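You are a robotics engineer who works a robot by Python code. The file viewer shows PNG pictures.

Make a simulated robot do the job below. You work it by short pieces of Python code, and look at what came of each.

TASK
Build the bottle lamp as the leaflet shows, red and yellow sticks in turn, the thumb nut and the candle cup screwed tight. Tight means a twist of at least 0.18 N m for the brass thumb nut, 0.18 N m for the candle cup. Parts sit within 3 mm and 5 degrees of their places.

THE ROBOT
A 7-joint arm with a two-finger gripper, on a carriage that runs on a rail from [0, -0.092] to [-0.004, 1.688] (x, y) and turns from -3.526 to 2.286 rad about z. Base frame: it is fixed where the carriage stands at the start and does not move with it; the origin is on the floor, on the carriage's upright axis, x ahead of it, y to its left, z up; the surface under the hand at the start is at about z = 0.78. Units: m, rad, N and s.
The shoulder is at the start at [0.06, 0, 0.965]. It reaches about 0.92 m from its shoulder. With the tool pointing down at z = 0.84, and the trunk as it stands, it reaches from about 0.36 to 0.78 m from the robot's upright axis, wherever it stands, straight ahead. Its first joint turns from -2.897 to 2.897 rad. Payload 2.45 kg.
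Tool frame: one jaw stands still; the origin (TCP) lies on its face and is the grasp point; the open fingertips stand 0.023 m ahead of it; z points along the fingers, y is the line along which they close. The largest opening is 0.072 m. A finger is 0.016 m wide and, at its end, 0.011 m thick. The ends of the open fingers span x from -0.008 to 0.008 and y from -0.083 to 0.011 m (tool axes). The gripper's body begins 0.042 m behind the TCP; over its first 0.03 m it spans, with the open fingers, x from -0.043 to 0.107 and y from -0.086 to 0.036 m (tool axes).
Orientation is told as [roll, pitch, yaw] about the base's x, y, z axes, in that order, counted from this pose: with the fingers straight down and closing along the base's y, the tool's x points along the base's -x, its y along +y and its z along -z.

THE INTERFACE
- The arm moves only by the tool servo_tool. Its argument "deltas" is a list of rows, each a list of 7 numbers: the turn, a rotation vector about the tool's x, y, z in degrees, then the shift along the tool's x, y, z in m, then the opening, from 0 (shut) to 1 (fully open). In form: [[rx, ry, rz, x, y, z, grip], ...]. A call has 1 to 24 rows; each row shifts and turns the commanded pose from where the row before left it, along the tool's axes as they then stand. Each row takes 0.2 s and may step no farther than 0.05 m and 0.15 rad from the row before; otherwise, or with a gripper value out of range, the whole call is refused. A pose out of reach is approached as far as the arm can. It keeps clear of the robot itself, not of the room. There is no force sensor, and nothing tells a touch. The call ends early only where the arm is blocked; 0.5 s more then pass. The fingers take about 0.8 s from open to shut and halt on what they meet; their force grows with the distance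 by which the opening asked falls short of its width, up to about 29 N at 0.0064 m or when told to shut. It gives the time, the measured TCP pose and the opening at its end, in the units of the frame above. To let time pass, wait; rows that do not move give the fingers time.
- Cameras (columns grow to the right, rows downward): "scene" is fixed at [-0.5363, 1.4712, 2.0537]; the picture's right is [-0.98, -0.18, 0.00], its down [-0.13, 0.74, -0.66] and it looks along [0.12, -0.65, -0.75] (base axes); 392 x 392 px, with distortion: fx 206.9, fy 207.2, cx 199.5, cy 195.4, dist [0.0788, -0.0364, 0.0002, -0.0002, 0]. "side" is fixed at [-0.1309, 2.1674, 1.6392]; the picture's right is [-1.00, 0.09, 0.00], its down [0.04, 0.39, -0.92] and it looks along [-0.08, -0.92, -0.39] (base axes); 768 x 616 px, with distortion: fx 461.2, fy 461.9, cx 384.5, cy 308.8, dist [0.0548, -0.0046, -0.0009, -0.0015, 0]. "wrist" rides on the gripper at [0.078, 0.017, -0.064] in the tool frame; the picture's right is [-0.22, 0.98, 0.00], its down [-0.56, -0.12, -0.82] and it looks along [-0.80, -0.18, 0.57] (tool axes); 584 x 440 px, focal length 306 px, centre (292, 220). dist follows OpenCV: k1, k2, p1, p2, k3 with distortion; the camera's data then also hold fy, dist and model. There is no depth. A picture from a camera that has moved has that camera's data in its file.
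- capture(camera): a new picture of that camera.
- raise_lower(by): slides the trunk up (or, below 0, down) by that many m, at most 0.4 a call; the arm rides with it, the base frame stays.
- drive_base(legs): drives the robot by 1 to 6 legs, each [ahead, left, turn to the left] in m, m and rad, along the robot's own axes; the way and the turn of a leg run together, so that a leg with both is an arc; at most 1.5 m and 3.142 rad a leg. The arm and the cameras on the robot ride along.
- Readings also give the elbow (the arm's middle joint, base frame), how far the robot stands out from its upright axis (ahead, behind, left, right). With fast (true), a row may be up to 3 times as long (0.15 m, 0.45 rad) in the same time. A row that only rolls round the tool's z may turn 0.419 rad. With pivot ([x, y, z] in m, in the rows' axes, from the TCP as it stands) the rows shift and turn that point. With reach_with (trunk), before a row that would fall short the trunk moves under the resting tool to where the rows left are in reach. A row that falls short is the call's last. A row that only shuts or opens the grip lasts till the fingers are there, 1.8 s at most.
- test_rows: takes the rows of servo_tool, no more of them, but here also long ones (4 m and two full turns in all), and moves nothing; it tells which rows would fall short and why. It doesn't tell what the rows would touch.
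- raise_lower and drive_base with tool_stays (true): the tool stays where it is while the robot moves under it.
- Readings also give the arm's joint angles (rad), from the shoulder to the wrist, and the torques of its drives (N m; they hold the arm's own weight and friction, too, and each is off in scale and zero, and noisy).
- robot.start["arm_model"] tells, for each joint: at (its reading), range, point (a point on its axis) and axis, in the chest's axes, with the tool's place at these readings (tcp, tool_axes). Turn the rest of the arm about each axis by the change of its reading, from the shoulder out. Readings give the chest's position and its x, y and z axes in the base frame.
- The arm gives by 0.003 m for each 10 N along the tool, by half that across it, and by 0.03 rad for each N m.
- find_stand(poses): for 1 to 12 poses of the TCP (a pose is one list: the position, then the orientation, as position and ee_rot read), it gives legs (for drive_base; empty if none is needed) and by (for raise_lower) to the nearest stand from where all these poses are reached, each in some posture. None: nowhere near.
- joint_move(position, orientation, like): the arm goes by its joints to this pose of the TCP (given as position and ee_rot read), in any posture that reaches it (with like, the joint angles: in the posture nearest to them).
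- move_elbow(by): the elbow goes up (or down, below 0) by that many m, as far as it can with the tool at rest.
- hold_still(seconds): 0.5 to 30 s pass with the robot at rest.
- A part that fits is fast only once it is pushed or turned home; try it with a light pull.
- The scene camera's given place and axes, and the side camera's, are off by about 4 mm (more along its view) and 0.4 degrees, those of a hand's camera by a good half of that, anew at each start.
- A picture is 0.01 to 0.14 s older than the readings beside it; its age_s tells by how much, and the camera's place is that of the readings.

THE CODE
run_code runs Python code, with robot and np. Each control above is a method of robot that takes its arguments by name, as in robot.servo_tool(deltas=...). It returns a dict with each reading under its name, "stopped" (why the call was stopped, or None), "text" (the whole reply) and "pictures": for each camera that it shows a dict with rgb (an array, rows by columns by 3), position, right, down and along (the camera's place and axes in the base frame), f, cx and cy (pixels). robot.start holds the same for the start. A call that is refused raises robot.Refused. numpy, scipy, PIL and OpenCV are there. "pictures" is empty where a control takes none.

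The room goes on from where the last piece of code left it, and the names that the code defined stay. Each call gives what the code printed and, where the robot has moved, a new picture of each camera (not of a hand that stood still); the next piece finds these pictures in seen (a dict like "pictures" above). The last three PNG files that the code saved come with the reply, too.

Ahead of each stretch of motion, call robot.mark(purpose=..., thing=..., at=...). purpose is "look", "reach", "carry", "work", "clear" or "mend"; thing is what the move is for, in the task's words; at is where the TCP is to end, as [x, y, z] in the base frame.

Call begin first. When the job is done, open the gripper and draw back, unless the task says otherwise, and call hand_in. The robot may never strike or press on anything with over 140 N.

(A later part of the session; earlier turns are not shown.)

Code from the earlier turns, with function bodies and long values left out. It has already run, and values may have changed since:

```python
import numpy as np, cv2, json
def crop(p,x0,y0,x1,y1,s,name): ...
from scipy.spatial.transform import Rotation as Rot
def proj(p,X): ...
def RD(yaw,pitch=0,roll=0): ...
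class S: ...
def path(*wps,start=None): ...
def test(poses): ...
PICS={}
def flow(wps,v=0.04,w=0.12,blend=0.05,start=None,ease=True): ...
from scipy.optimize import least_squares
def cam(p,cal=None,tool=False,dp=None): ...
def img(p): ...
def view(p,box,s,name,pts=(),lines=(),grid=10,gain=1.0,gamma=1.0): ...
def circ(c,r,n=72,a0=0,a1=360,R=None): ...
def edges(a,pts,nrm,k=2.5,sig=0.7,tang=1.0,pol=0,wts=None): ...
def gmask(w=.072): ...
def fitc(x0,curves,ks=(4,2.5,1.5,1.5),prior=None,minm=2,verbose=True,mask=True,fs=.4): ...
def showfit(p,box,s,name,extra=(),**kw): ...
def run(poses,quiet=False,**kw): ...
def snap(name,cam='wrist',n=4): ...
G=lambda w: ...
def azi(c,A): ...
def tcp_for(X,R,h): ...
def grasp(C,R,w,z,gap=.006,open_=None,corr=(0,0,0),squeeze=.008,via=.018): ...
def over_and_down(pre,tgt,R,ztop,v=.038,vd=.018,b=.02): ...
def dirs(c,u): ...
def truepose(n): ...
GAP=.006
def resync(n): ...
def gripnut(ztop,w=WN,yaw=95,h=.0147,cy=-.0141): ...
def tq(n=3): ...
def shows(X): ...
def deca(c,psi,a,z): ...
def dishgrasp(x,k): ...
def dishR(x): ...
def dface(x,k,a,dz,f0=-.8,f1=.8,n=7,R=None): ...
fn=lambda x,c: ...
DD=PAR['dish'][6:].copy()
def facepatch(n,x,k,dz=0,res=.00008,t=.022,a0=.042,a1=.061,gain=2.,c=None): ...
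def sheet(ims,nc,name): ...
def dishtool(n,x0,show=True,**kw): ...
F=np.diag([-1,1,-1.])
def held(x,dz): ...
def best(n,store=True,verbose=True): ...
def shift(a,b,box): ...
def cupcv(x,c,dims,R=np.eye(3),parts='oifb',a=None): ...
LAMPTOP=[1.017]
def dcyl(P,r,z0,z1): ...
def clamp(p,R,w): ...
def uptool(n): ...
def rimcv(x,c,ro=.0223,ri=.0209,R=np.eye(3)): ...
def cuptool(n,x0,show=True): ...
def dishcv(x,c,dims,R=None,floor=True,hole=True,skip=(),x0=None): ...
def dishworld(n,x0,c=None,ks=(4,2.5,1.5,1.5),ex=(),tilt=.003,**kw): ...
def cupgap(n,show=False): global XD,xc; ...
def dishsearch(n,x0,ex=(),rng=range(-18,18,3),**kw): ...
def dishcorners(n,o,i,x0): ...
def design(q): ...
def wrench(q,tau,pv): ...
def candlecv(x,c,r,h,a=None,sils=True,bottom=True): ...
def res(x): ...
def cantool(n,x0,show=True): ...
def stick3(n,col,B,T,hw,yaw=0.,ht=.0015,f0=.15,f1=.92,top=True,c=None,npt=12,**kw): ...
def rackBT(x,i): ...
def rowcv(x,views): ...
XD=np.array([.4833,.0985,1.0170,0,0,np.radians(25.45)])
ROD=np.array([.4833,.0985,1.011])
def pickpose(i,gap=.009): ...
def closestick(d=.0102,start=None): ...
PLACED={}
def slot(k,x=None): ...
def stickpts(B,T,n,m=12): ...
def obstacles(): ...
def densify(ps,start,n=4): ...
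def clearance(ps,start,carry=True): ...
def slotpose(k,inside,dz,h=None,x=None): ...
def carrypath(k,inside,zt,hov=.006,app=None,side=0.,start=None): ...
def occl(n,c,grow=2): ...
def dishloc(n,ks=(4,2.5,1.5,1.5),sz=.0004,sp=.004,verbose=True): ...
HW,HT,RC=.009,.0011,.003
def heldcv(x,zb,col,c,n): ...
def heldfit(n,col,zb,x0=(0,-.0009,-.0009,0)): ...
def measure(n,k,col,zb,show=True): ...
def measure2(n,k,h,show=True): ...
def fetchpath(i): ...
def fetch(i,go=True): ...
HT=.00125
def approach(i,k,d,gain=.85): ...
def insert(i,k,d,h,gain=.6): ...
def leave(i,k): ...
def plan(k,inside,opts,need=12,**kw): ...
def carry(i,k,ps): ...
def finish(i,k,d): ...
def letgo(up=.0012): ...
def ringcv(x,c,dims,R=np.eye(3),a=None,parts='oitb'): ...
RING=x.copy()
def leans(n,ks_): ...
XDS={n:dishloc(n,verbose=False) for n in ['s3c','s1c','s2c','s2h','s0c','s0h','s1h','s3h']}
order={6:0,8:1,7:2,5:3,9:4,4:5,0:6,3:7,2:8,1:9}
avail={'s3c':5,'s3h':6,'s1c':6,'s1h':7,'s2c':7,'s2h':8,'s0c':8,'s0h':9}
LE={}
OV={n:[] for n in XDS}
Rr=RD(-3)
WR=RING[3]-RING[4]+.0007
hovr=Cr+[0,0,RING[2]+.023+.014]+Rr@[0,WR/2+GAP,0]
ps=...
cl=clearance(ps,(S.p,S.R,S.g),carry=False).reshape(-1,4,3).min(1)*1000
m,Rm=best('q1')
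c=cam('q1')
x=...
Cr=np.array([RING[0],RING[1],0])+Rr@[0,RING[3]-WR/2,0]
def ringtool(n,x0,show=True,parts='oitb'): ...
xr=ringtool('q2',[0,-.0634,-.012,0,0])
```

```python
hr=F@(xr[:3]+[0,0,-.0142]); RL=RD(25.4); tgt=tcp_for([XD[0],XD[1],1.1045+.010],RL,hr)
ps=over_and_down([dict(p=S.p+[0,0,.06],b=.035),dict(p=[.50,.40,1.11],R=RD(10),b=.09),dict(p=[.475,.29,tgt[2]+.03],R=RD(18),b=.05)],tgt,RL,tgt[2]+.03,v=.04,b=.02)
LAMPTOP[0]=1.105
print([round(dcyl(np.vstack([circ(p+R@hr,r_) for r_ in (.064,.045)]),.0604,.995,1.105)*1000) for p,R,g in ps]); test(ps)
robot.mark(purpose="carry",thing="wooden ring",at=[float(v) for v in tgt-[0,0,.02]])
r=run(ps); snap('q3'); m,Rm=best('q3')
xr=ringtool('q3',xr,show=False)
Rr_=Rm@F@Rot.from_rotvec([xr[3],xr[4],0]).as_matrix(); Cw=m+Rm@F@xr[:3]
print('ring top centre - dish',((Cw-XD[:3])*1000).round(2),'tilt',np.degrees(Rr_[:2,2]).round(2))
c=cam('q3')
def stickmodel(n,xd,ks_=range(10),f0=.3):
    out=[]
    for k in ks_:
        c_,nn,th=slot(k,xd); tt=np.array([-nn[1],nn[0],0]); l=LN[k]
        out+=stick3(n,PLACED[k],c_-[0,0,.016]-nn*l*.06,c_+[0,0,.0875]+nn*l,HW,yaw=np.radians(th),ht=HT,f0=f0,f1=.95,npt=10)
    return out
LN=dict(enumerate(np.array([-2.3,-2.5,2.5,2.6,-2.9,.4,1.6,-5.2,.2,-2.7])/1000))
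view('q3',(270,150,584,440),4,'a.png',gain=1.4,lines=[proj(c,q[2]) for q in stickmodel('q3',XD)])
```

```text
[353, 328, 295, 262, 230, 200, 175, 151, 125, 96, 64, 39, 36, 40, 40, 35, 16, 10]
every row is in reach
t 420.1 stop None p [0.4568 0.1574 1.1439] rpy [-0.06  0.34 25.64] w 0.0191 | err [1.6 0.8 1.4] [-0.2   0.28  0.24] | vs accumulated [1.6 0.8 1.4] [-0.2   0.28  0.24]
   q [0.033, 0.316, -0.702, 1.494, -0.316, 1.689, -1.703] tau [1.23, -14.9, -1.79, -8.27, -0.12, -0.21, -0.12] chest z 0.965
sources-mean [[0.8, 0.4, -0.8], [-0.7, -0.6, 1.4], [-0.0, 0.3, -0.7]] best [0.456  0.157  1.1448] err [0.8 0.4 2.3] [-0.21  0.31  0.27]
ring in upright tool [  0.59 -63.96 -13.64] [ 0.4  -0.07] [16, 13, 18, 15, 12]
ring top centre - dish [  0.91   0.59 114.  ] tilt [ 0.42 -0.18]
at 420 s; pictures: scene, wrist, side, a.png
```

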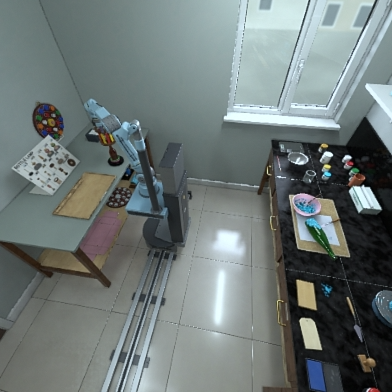

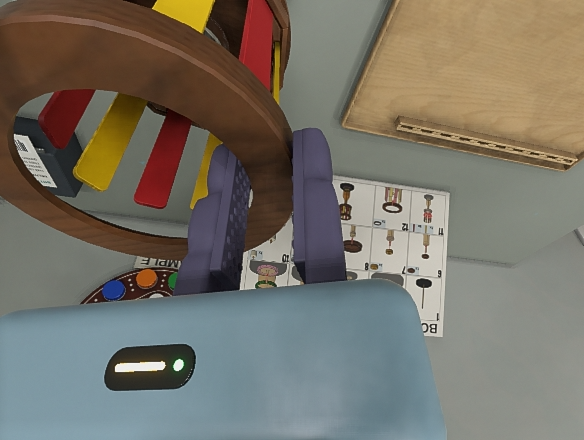

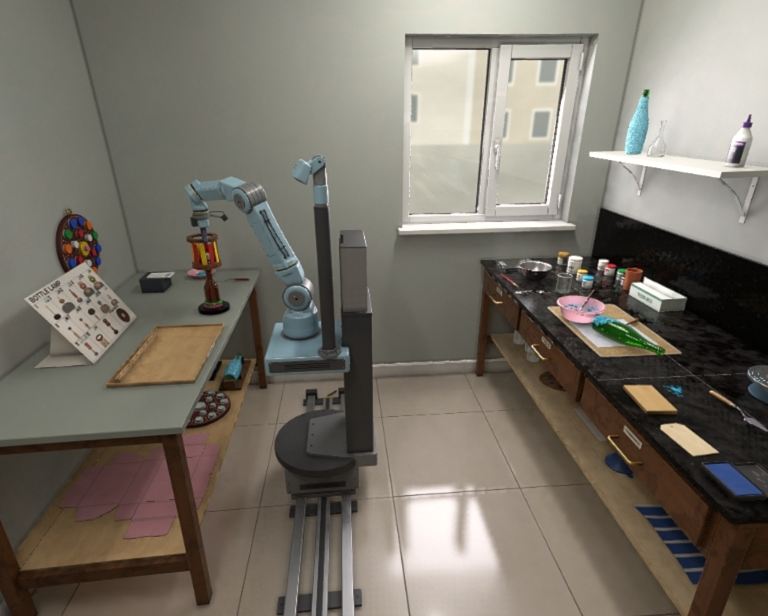

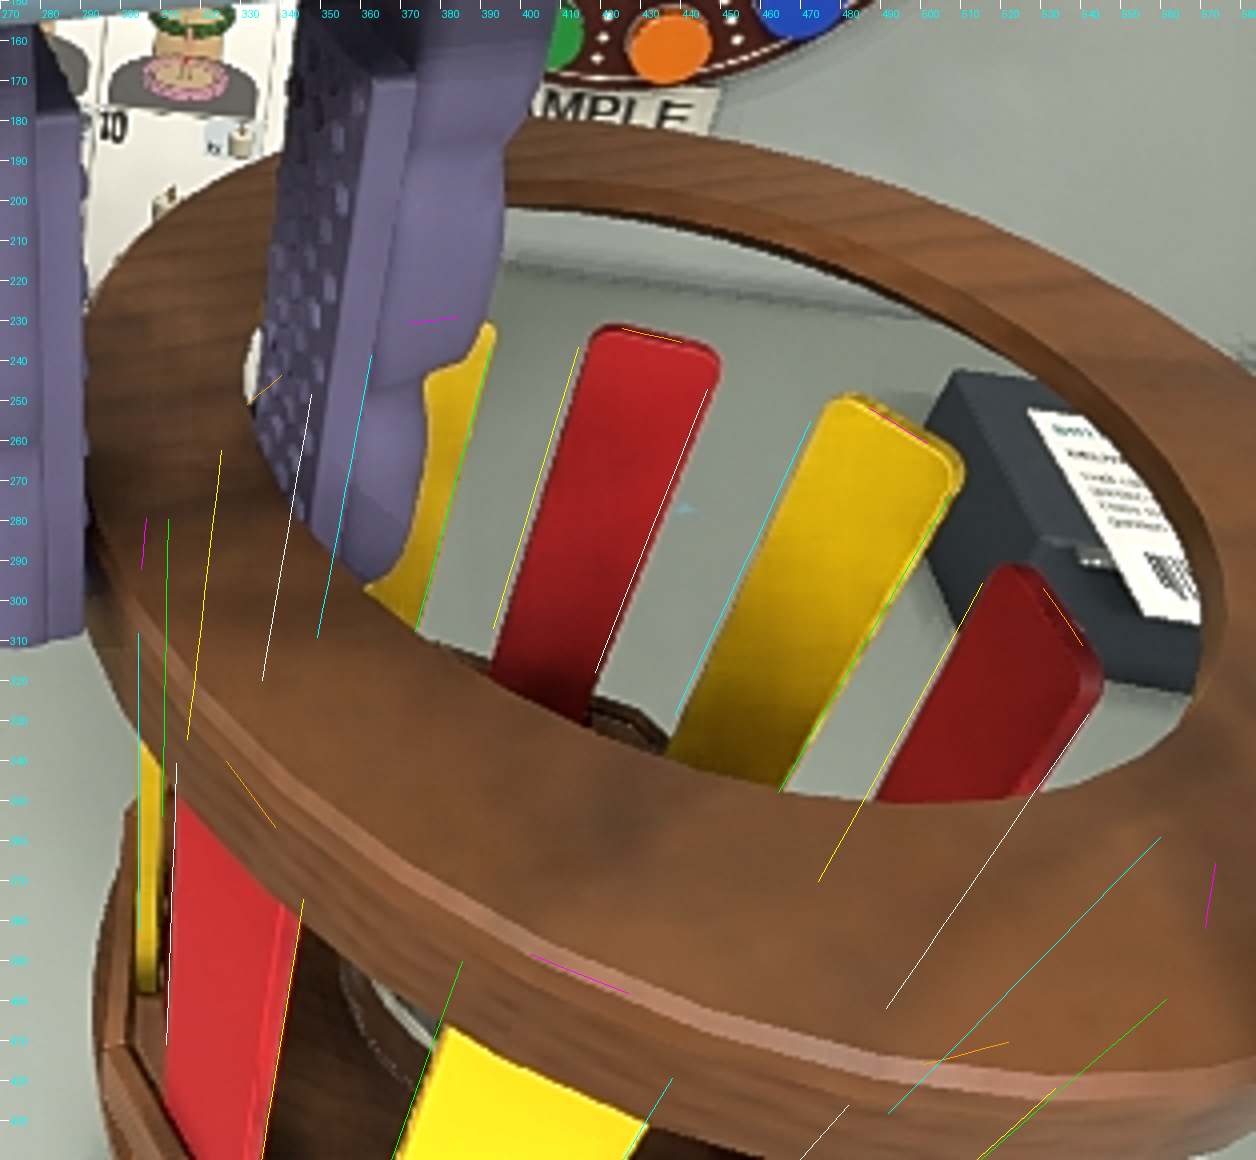

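```python
def ringmask(n,xr):
    c=uptool(n); R=Rot.from_rotvec([xr[3],xr[4],0]).as_matrix(); M=np.zeros((440,584),np.uint8)
    uv=proj(c,np.vstack([circ(xr[:3]+R@[0,0,z],RING[3]+.001,90,R=R) for z in (0,-.0147)])); cv2.fillConvexPoly(M,cv2.convexHull(uv.astype(np.int32)),1)
    H=np.ones_like(M)
    for z in (0,-.004): A=np.zeros_like(M); cv2.fillConvexPoly(A,cv2.convexHull(proj(c,circ(xr[:3]+R@[0,0,z],RING[4]-.0012,90,R=R)).astype(np.int32)),1); H&=A
    return (M&(1-H))>0
def lampbysticks(n,xr,ks_):
    M=ringmask(n,xr)|(gmask(PICS[n]['w'])==0); c=cam(n); p=XD[:3].copy()
    full=lambda p:np.r_[p,XD[3:]]
    for k in (4,2.5,1.5):
        obs=[]
        for _,_,X,o in stickmodel(n,full(p),ks_):
            uv=proj(c,X); t=np.gradient(uv,axis=0); t/=np.linalg.norm(t,axis=1)[:,None]; nn=np.stack([-t[:,1],t[:,0]],1)
            e,mm,ok=edges(img(n),uv,nn,k=k,wts=o['wts']); ii=np.clip(uv.astype(int),0,[583,439]); obs.append((e,nn,ok&(mm>10)&~M[ii[:,1],ii[:,0]]))
        f=lambda p:np.concatenate([(((proj(c,q[2])-e)*nn).sum(1))[ok] for q,(e,nn,ok) in zip(stickmodel(n,full(p),ks_),obs)]+[[(p[2]-XD[2])/.0003]])
        s=least_squares(f,p,x_scale=1e-3,loss='soft_l1',f_scale=.7); p=s.x
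    print('lamp',(p*1000).round(2),sum(o[2].sum() for o in obs),np.median(np.abs(s.fun)).round(2)); return p
p=lampbysticks('q3',xr,[7,8,9,0,2,3,4]); print((Cw-p)*1000)
```

```text
lamp [ 482.31   98.81 1018.22] 73 0.44
[  1.9029   0.7804 112.9864]
at 420 s; pictures: none, as the robot has not moved
```

```python
cor=np.array([-.0011,-.0005,0])
r=run(path(dict(p=S.p+cor+[0,0,-.008],n=2),dict(p=S.p+cor+[0,0,-.0175],n=2))); snap('q4'); m,Rm=best('q4')
def ringcheck(n):
    global xr
    m,Rm=truepose(n); xr=ringtool(n,xr,show=False); Rr_=Rm@F@Rot.from_rotvec([xr[3],xr[4],0]).as_matrix(); Cw=m+Rm@F@xr[:3]
    p=lampbysticks(n,xr,[7,8,9,0,2,3,4]); print('ring - lamp by pose',((Cw-XD[:3])*1000).round(2),'by sticks',((Cw-p)*1000).round(2),'tilt',np.degrees(Rr_[:2,2]).round(2))
    c=cam(n); view(n,(270,150,584,440),4,'a.png',gain=1.4,lines=[proj(c,q[2]) for q in stickmodel(n,np.r_[p,XD[3:]])]); return Cw,p
Cw,p=ringcheck('q4')
```

```text
t 421.2 stop None p [0.4564 0.1542 1.1271] rpy [-0.07  0.35 25.53] w 0.0191 | err [ 2.3 -1.9  2.1] [-0.21  0.29  0.13] | vs accumulated [ 2.3 -1.9  2.1] [-0.21  0.29  0.13]
   q [0.037, 0.319, -0.698, 1.541, -0.283, 1.623, -1.686] tau [0.77, -15.73, -1.56, -8.17, -0.14, -0.2, 0.01] chest z 0.965
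sources-mean [[0.8, -0.8, -0.5], [0.1, 0.5, 0.5], [-1.1, 0.4, -0.1]] best [0.4557 0.155  1.1276] err [ 1.5 -1.1  2.6] [-0.21  0.28  0.23]
ring in upright tool [  0.57 -63.89 -13.58] [ 0.38 -0.04] [14, 12, 18, 16, 12]
lamp [ 483.23   98.76 1017.46] 74 0.59
ring - lamp by pose [ 0.45 -1.38 96.89] by sticks [ 0.51 -1.14 96.63] tilt [ 0.41 -0.16]
at 421 s; pictures: scene, wrist, side, a.png
```

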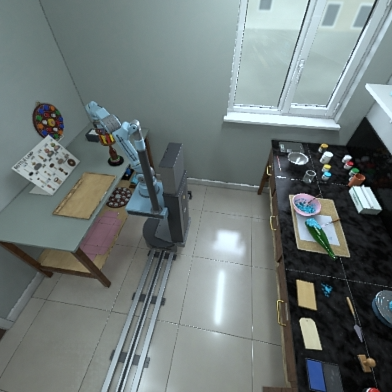

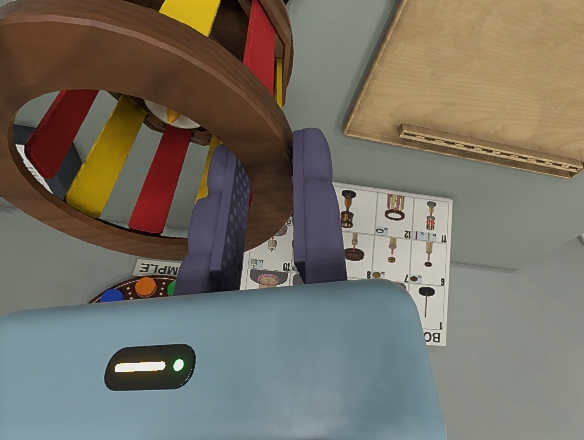

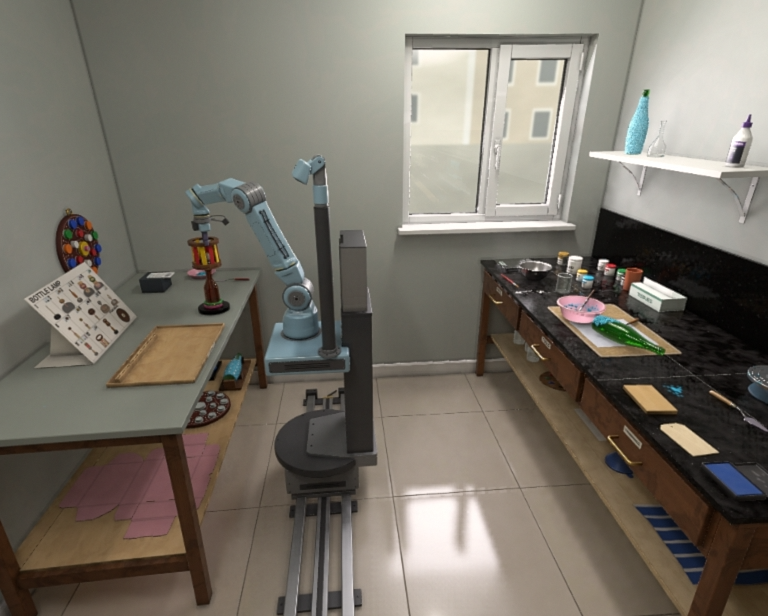

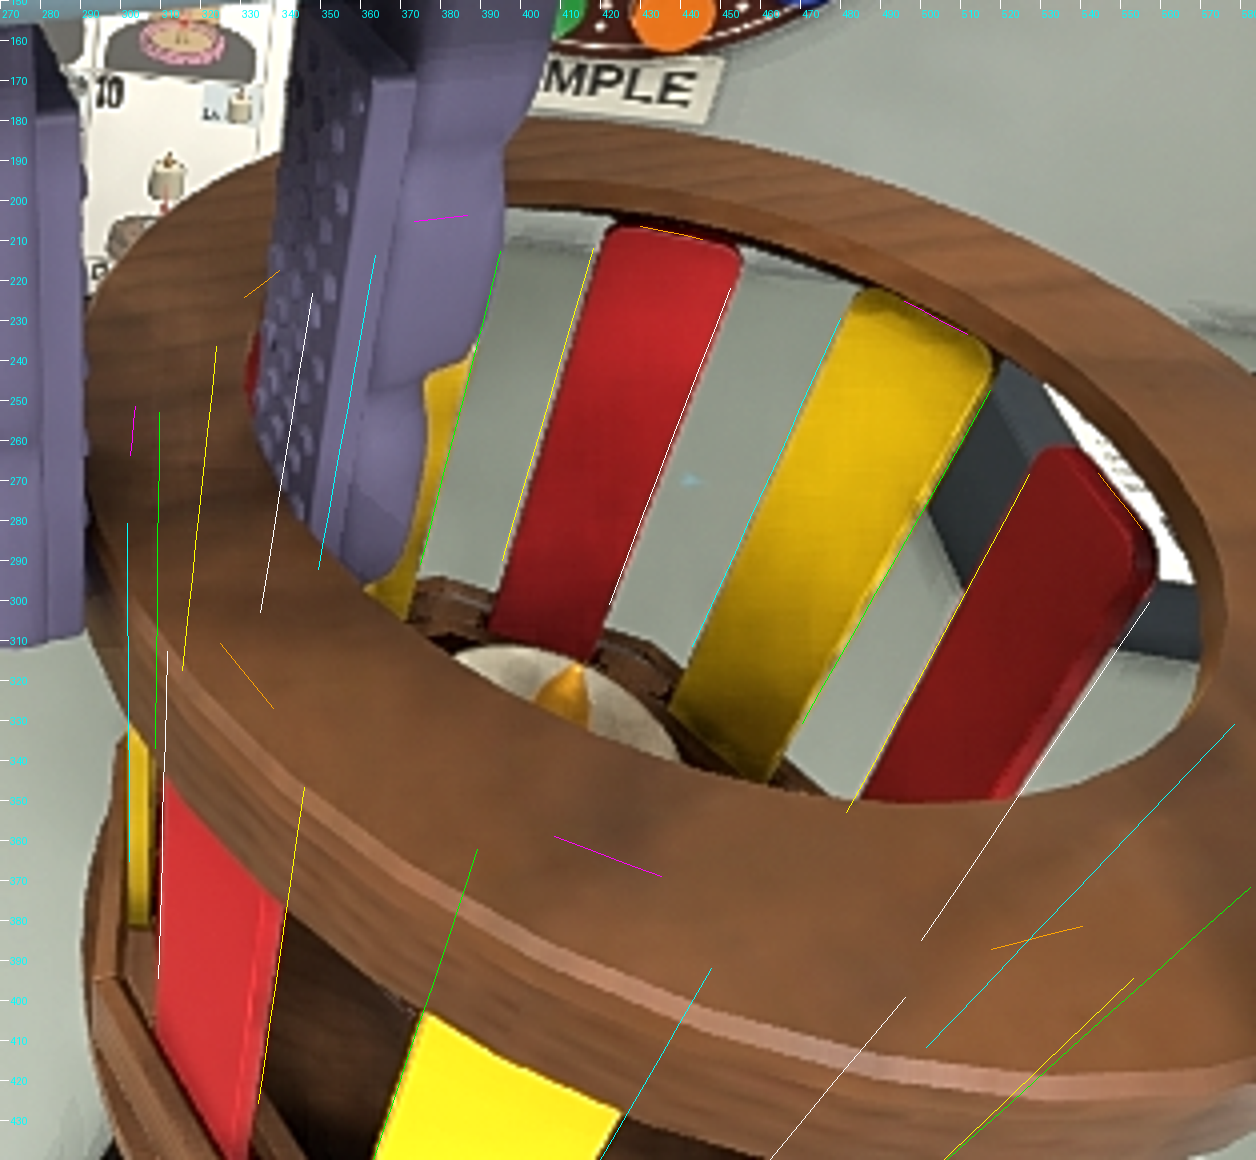

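```python
cor=np.array([-.0002,.0007,0])
r=run(path(dict(p=S.p+cor+[0,0,-.003],n=1),dict(p=S.p+cor+[0,0,-.0070],n=2))); snap('q5'); best('q5'); Cw,p=ringcheck('q5')
```

```text
t 422.1 stop None p [0.4553 0.157  1.123 ] rpy [-0.29  0.2  25.65] w 0.0191 | err [1.3 0.3 5. ] [-0.35  0.06  0.25] | vs accumulated [1.3 0.3 5. ] [-0.35  0.06  0.25]
   q [0.031, 0.318, -0.696, 1.559, -0.274, 1.595, -1.672] tau [1.01, -13.07, -0.99, -5.72, -0.07, -0.1, -0.06] chest z 0.9651
sources-mean [[-0.4, 0.2, 0.3], [0.8, -0.3, 0.1], [-0.5, 0.2, -0.6]] best [0.4557 0.1569 1.1227] err [1.7 0.1 4.7] [-0.45  0.07  0.32]
ring in upright tool [  0.61 -63.9  -13.44] [ 0.28 -0.21] [16, 14, 18, 17, 12]
lamp [ 483.57   99.27 1017.16] 59 0.51
ring - lamp by pose [ 0.65  0.48 92.45] by sticks [ 0.39  0.21 92.49] tilt [-0.    0.11]
at 422 s; pictures: scene, wrist, side, a.png
```

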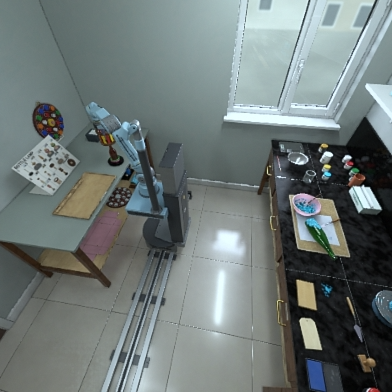

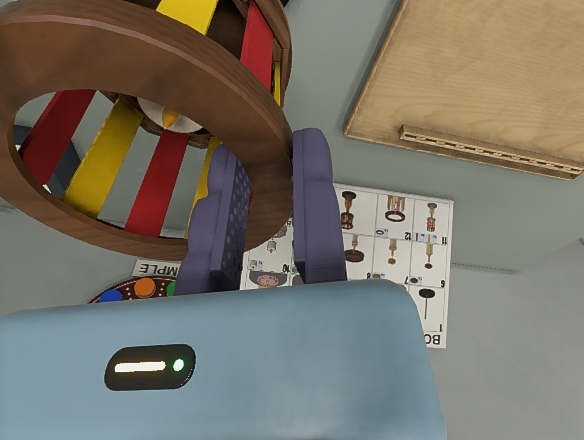

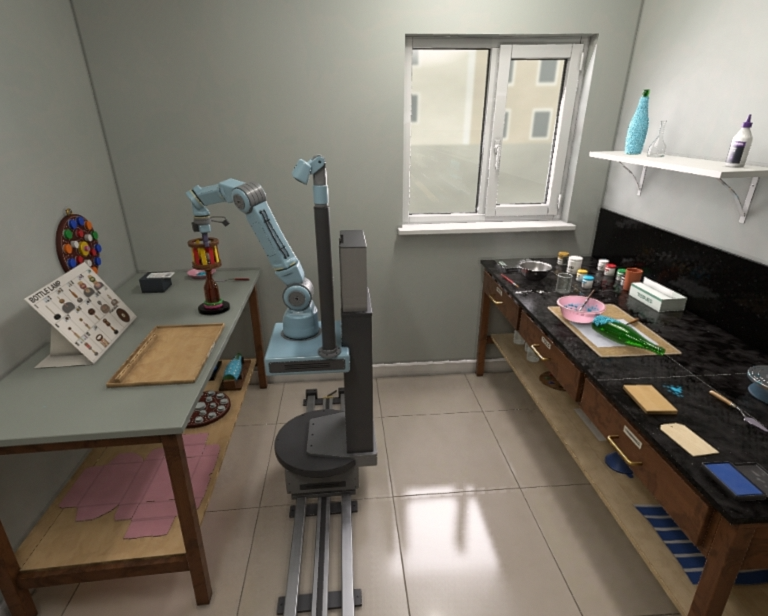

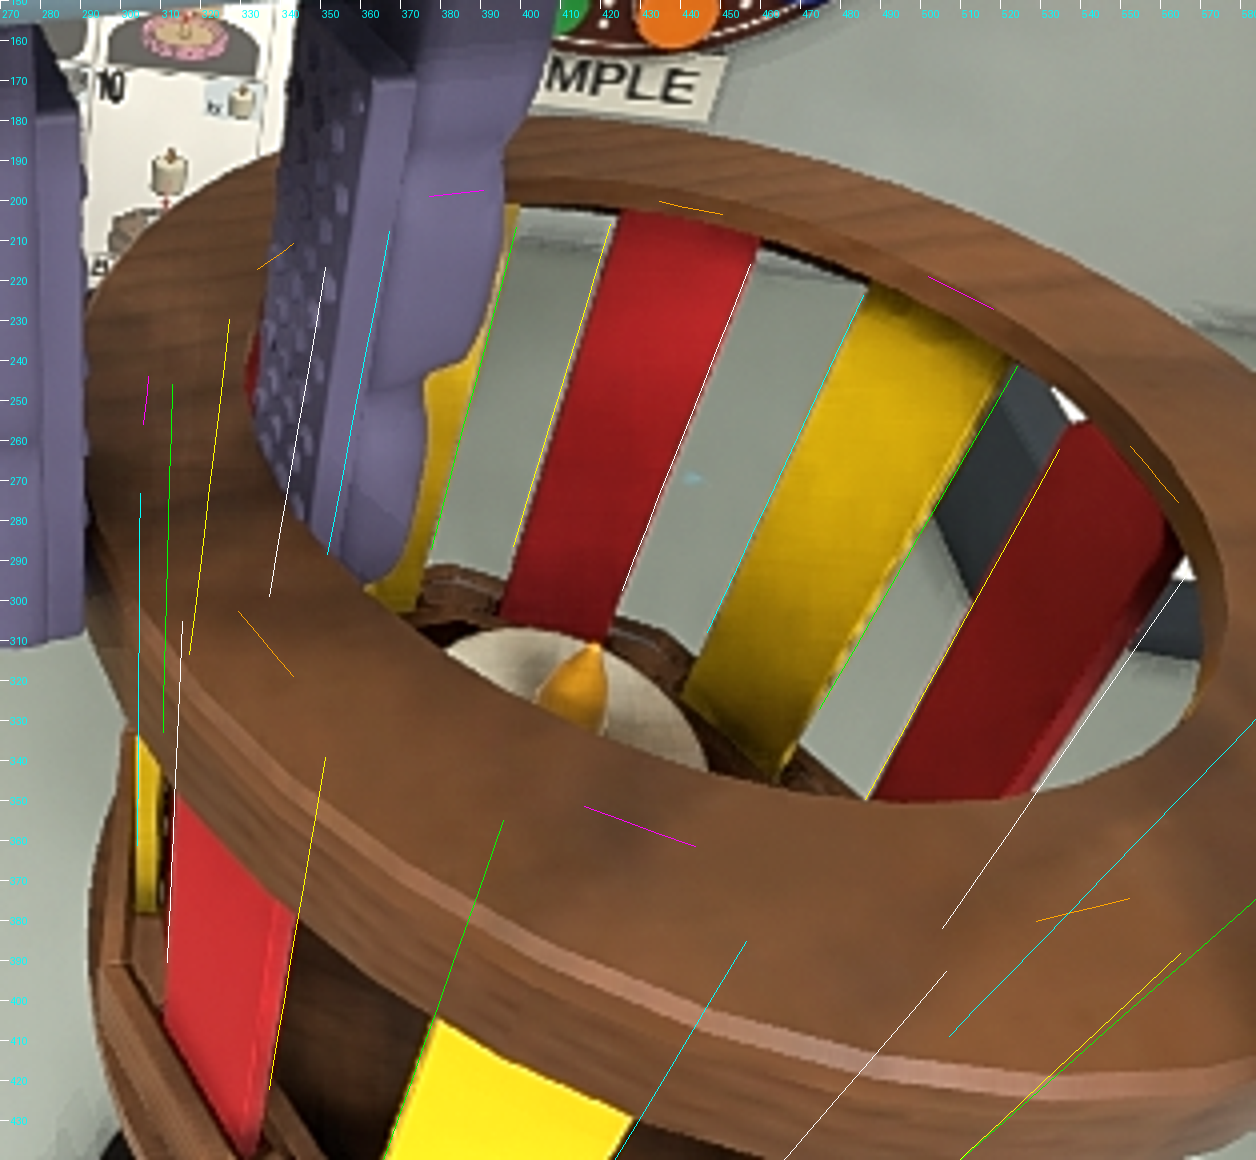

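```python
p0=S.p+[0,0,.002]
pre=path(dict(p=p0,g=G(.023),n=2),dict(p=p0+S.R@[0,.006,0],g=G(.034),n=2))
end=np.array([.335,.165,1.20])
ps=flow([dict(p=pre[-1][0]+[0,0,.04],b=.012),dict(p=end,g=1.)],v=.03,start=pre[-1])
LAMPTOP[0]=1.11; print([clamp(p,R,g*.072) for p,R,g in ps]); test(pre+ps)
robot.mark(purpose="clear",thing="wooden ring",at=[float(v) for v in end])
r=run(pre+ps); snap('z1'); m,Rm=best('z1'); snap('Sz','side',n=8)
view('z1',(230,150,500,440),4.5,'a.png',gain=1.4)
crop(PICS['Sz'],170,215,260,325,10,'b.png')
```

```text
[np.float64(0.0004), np.float64(0.0262), np.float64(0.0366), np.float64(0.0453), np.float64(0.0545), np.float64(0.0691), np.float64(0.0782)]
every row is in reach
t 424.8 stop None p [0.3377 0.1649 1.2013] rpy [-0.14  0.01 25.69] w 0.0717 | err [ 2.7 -0.1  1.3] [-0.13 -0.05  0.29] | vs accumulated [ 2.7 -0.1  1.3] [-0.13 -0.05  0.29]
   q [0.01, 0.002, -0.7, 1.648, -0.564, 1.801, -1.721] tau [0.28, -8.33, 0.71, -7.49, -0.26, -0.09, 0.01] chest z 0.965
sources-mean [[0.6, 0.1, -0.4], [0.2, -0.3, 0.3], [-1.0, 0.2, 0.2]] best [0.3371 0.1649 1.2017] err [ 2.1 -0.1  1.7] [-0.13  0.04  0.28]
at 425 s; pictures: scene, wrist, side, a.png, b.png
```

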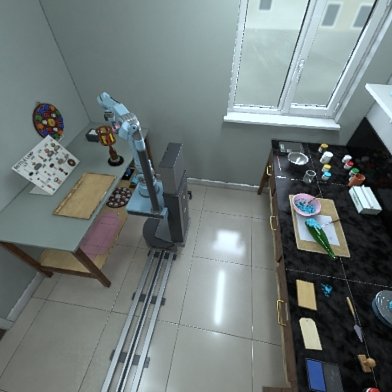

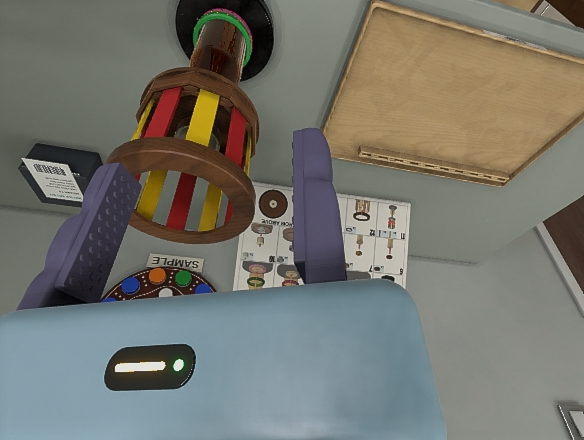

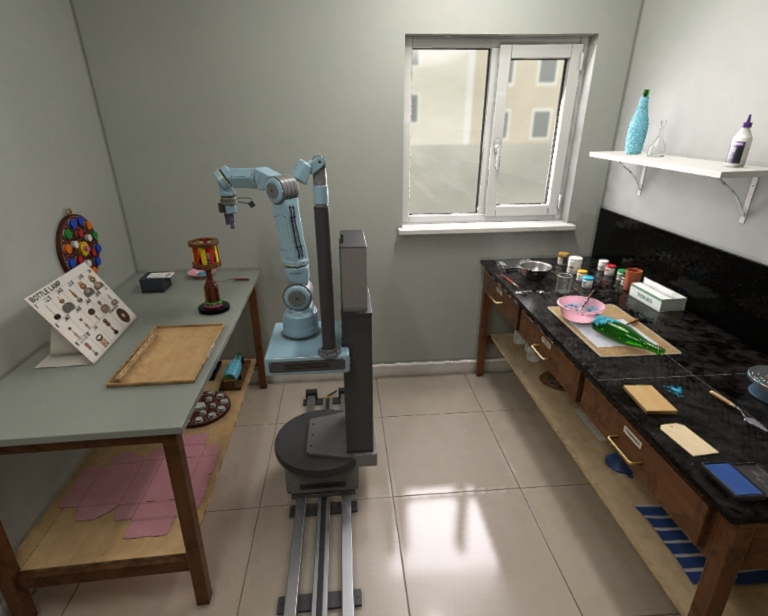

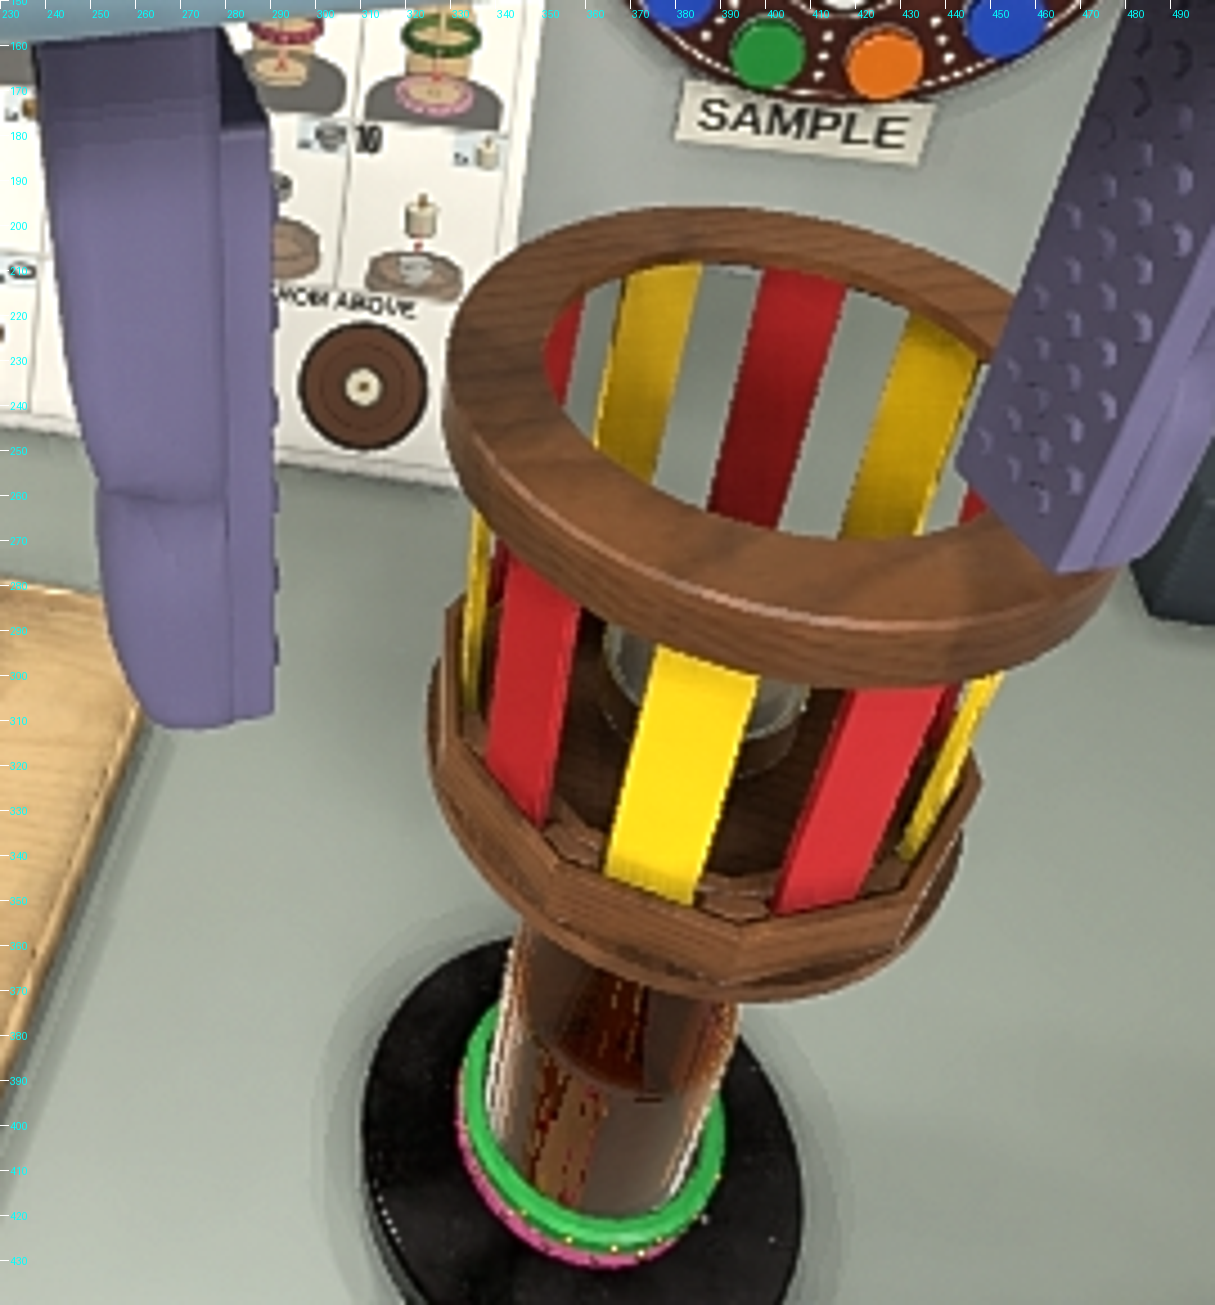

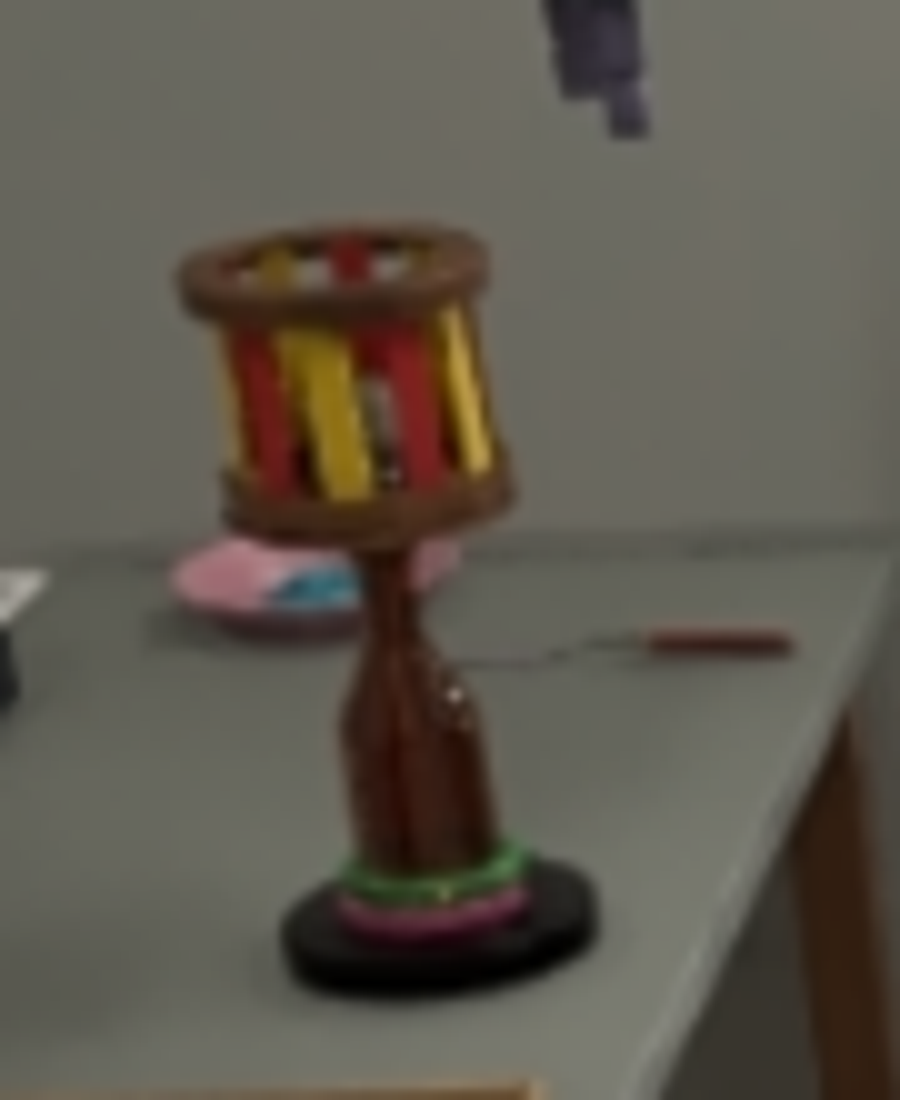

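```python
from PIL import Image
outs={}
for c in ['wrist','side','scene']:
    r=robot.capture(camera=c)
    outs[c]=r['pictures'][c]
print(r['text'][:900])
im=Image.fromarray(outs['wrist']['rgb']).resize((1168,880),Image.LANCZOS); im.save('fin_w.png')
p=outs['side']
def pj(p,X):
    d=np.array(X)-np.array(p['position'])
    return p['cx']+p['f']*d@np.array(p['right'])/(d@np.array(p['along'])), p['cy']+p['f']*d@np.array(p['down'])/(d@np.array(p['along']))
u,v=pj(p,[0.4833,0.099,0.95])
im=Image.fromarray(p['rgb']).crop((int(u-110),int(v-90),int(u+110),int(v+90))).resize((1100,900),Image.LANCZOS); im.save('fin_s.png')
Image.fromarray(outs['scene']['rgb']).resize((980,980),Image.LANCZOS).save('fin_c.png')
```

```text
taken
at 425 s; pictures: fin_w.png, fin_s.png, fin_c.png
```

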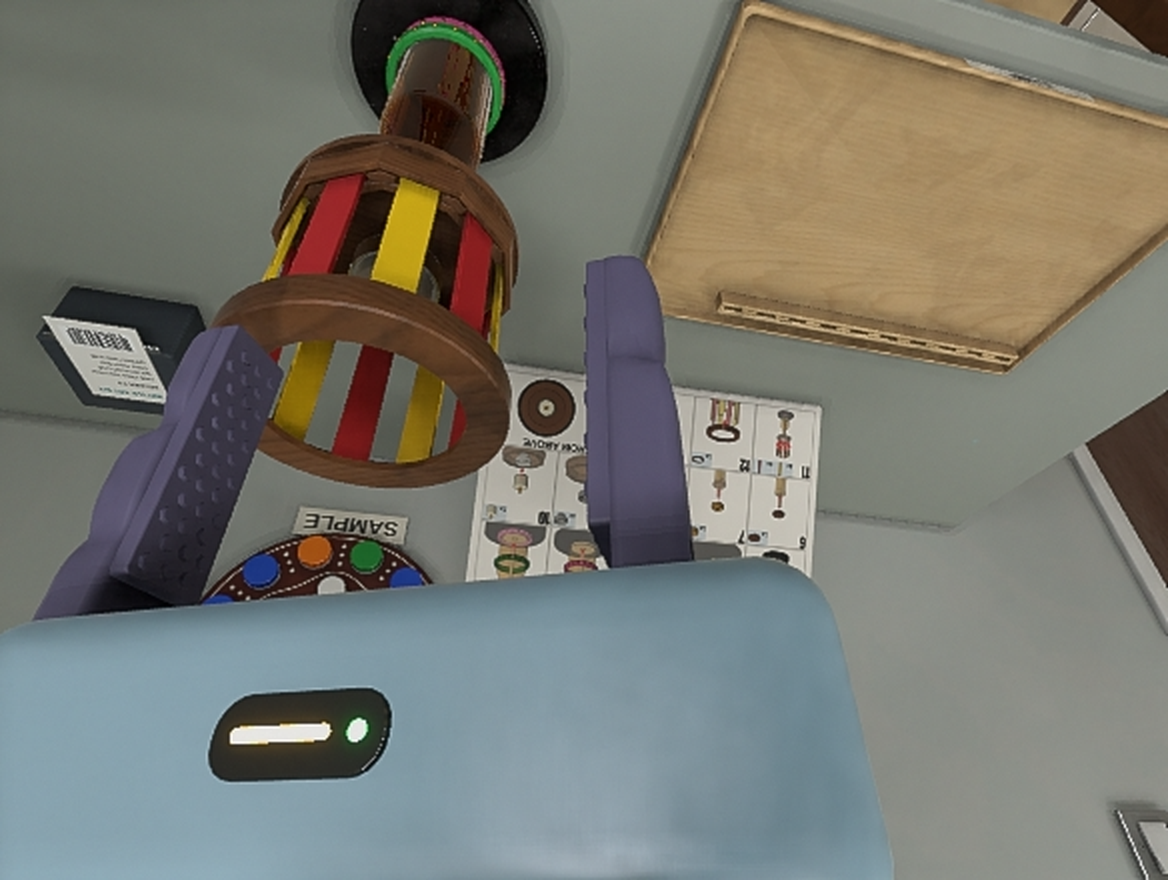

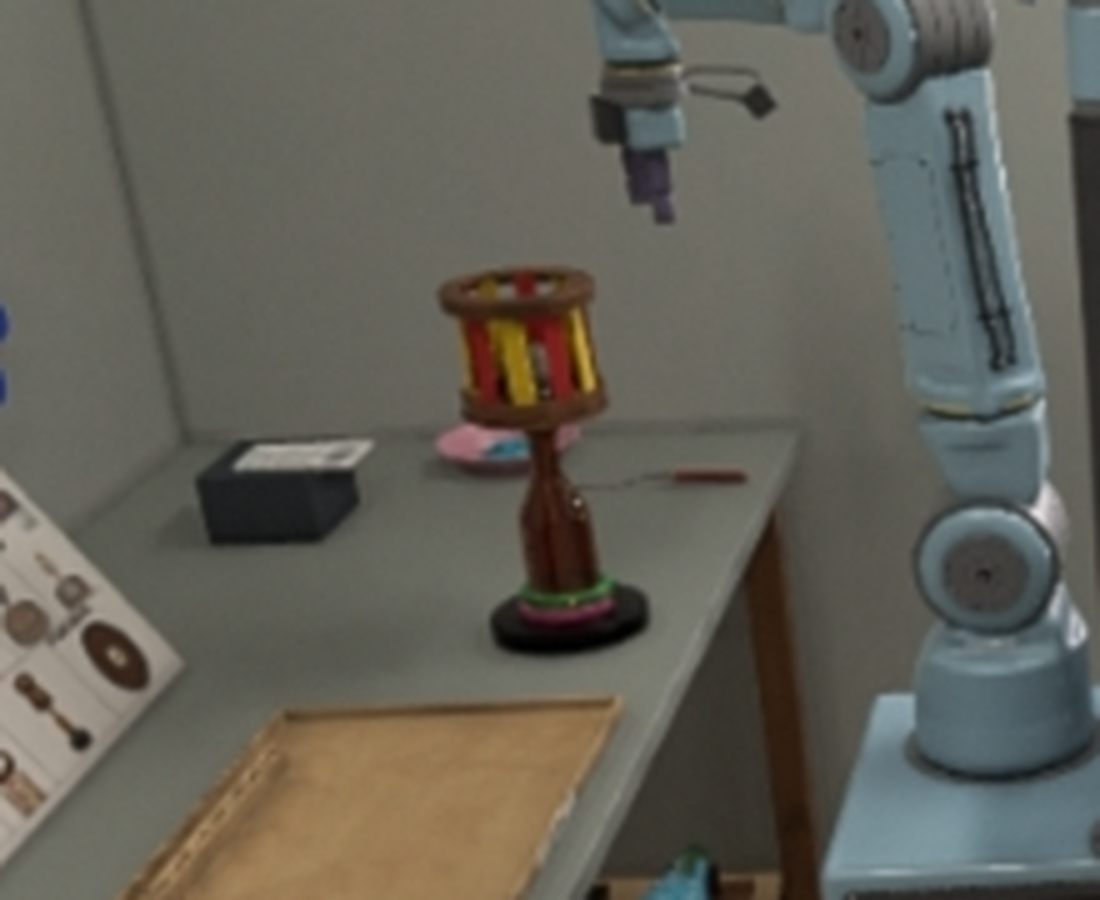

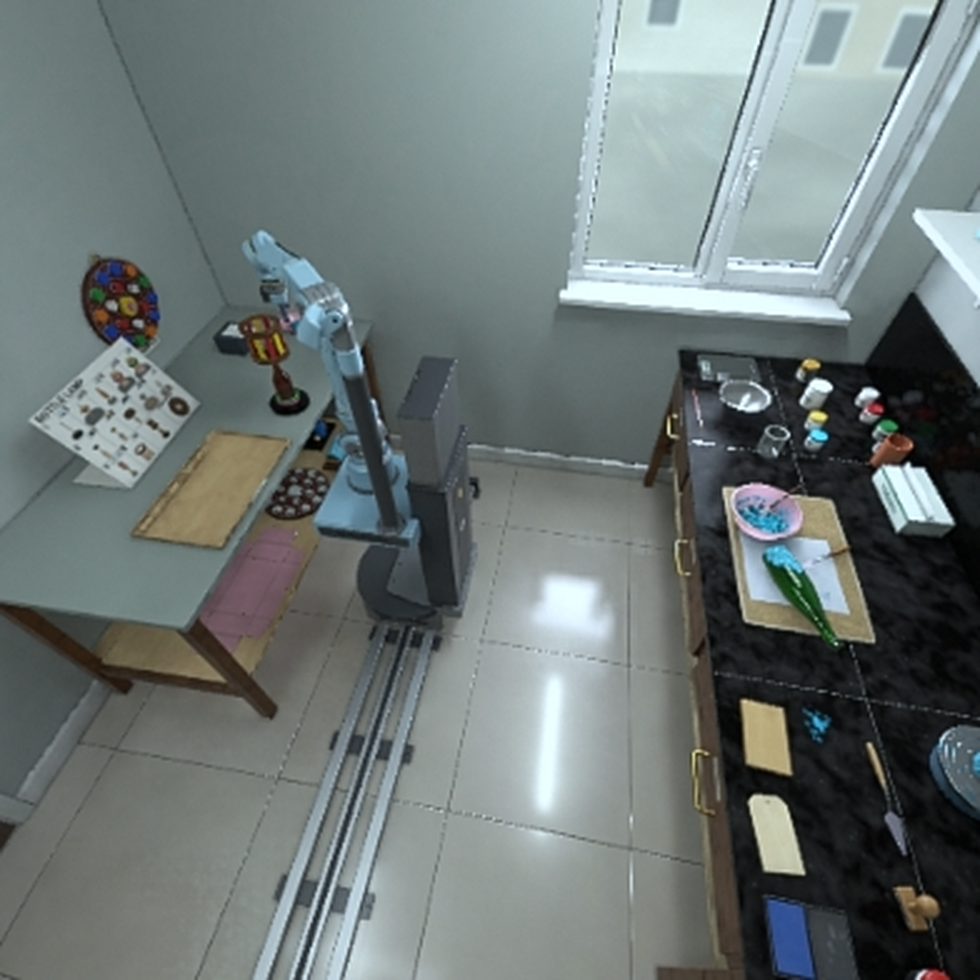

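```python
n='z1'; c=cam(n); dims=RING[3:7]
print(PICS[n].get('dp'))
try:
    xd=dishloc(n)
except Exception as e: print('dish',e)
best=[]
for z0 in (1.098,1.102,1.106,1.110,1.114):
    x=fitc([.4833,.099,z0],lambda x:[(n,c,X,o) for X,o in ringcv(x,c,dims)])
showfit(n,(300,160,520,440),4,'fr.png',extra=[proj(c,X) for X in dishloc.cur])
```

```text
[-0.0006 -0.0001  0.0004 -0.0001  0.0015 -0.0001]
dish [ 487.18   97.14 1017.21] 25.47 n 32 med 0.32
fit [ 483.81   97.36 1097.95] sd [0.48 0.18 0.41] n [19, 7, 5, 3, 14] med 0.44
fit [ 495.23   97.46 1091.8 ] sd [0.47 0.22 0.38] n [18, 9, 7, 1, 15] med 0.5
fit [ 484.23   99.71 1109.11] sd [0.16 0.07 0.14] n [22, 20, 15, 21, 27] med 0.11
fit [ 484.25   99.68 1109.1 ] sd [0.17 0.07 0.14] n [22, 20, 15, 21, 27] med 0.1
fit [ 476.94  100.95 1117.24] sd [0.38 0.17 0.29] n [3, 8, 15, 19, 23] med 0.34
at 425 s; pictures: fr.png
```

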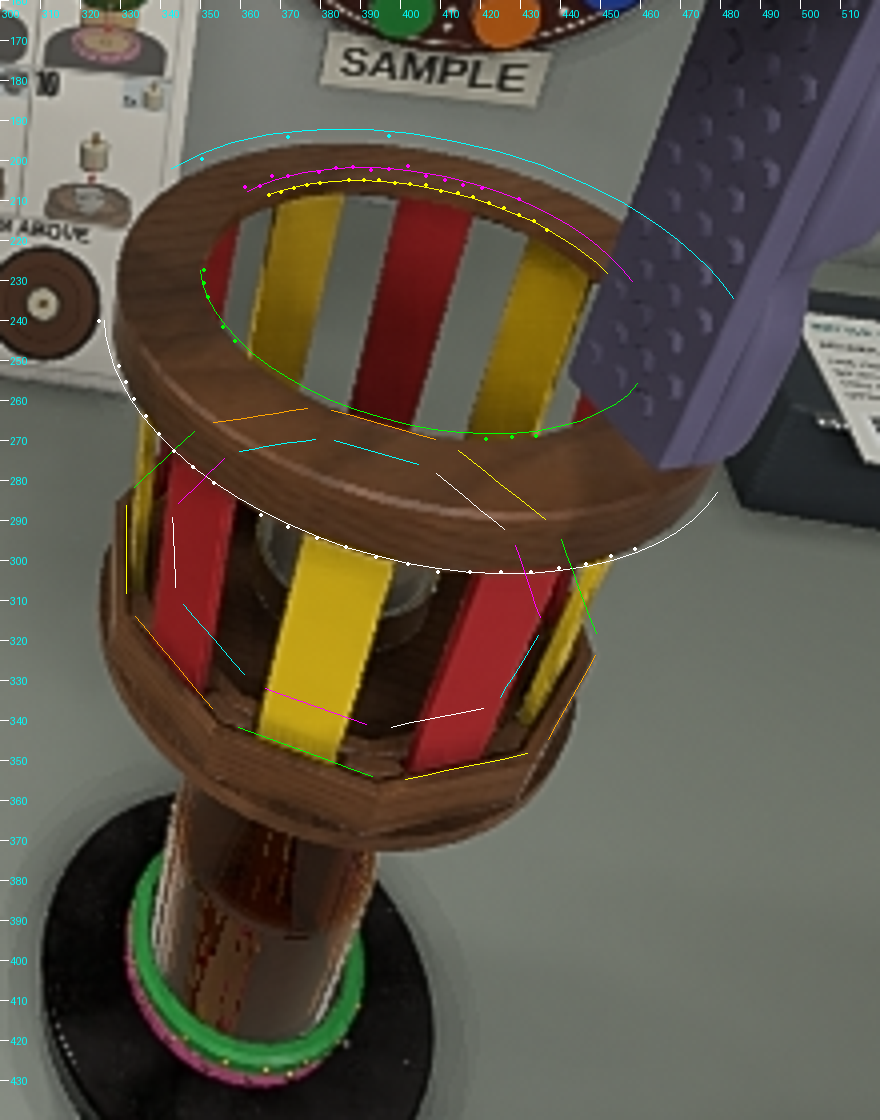

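```python
xr=fitc([.4833,.099,1.109],lambda x:[(n,c,X,o) for X,o in ringcv(x,c,dims)])
Lr=[proj(c,X) for X,o in ringcv(xr,c,dims)]
print(DD)
Ld=[proj(c,X) for X,o in dishcv(XD,c,DD,hole=False,floor=False,x0=XD)]
Lb=[proj(c,circ([.4833,.099,.8011],.0688)),proj(c,circ([.4833,.099,.782],.0688))]
view(n,(300,160,520,440),4,'fr.png',lines=Lr+Ld+Lb)
```

```text
fit [ 484.25   99.68 1109.1 ] sd [0.17 0.07 0.14] n [22, 20, 15, 21, 27] med 0.1
[0.0577 0.0452 0.016  0.0049]
at 425 s; pictures: fr.png
```

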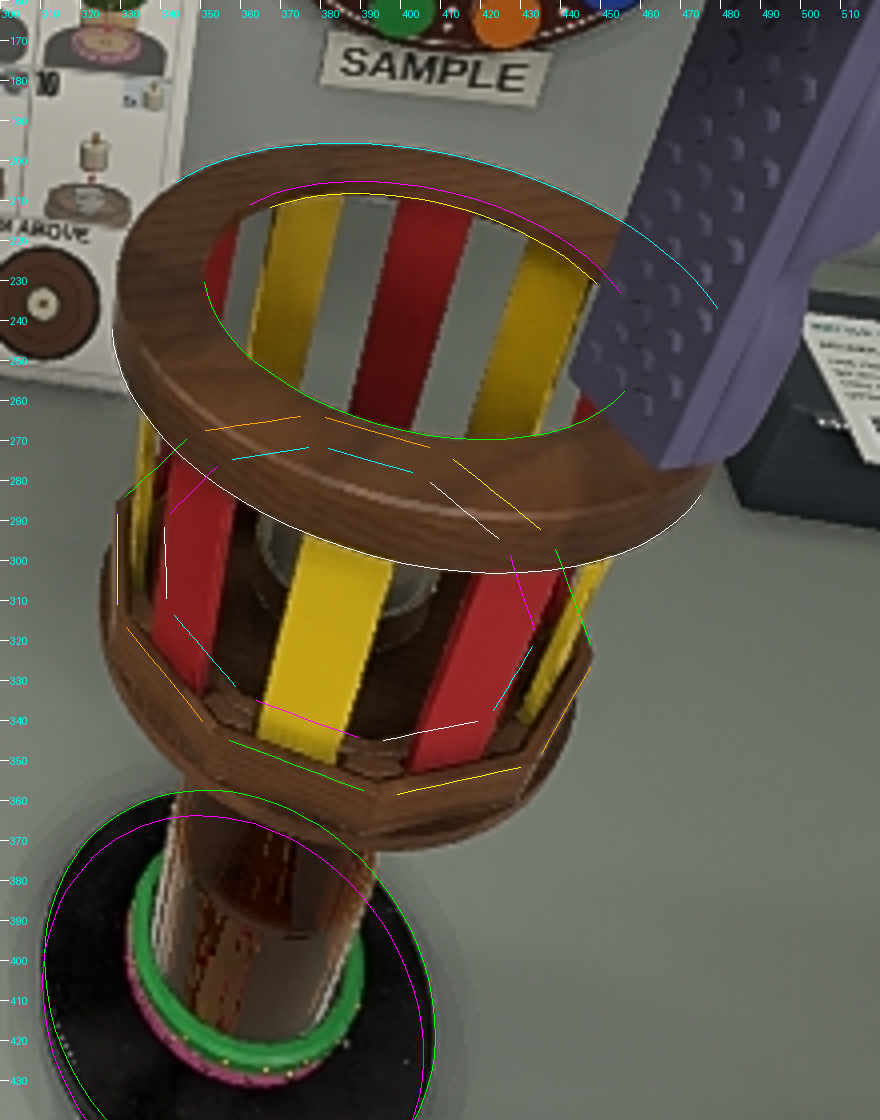

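Request:
hand_in()

```text
Handed in.
```

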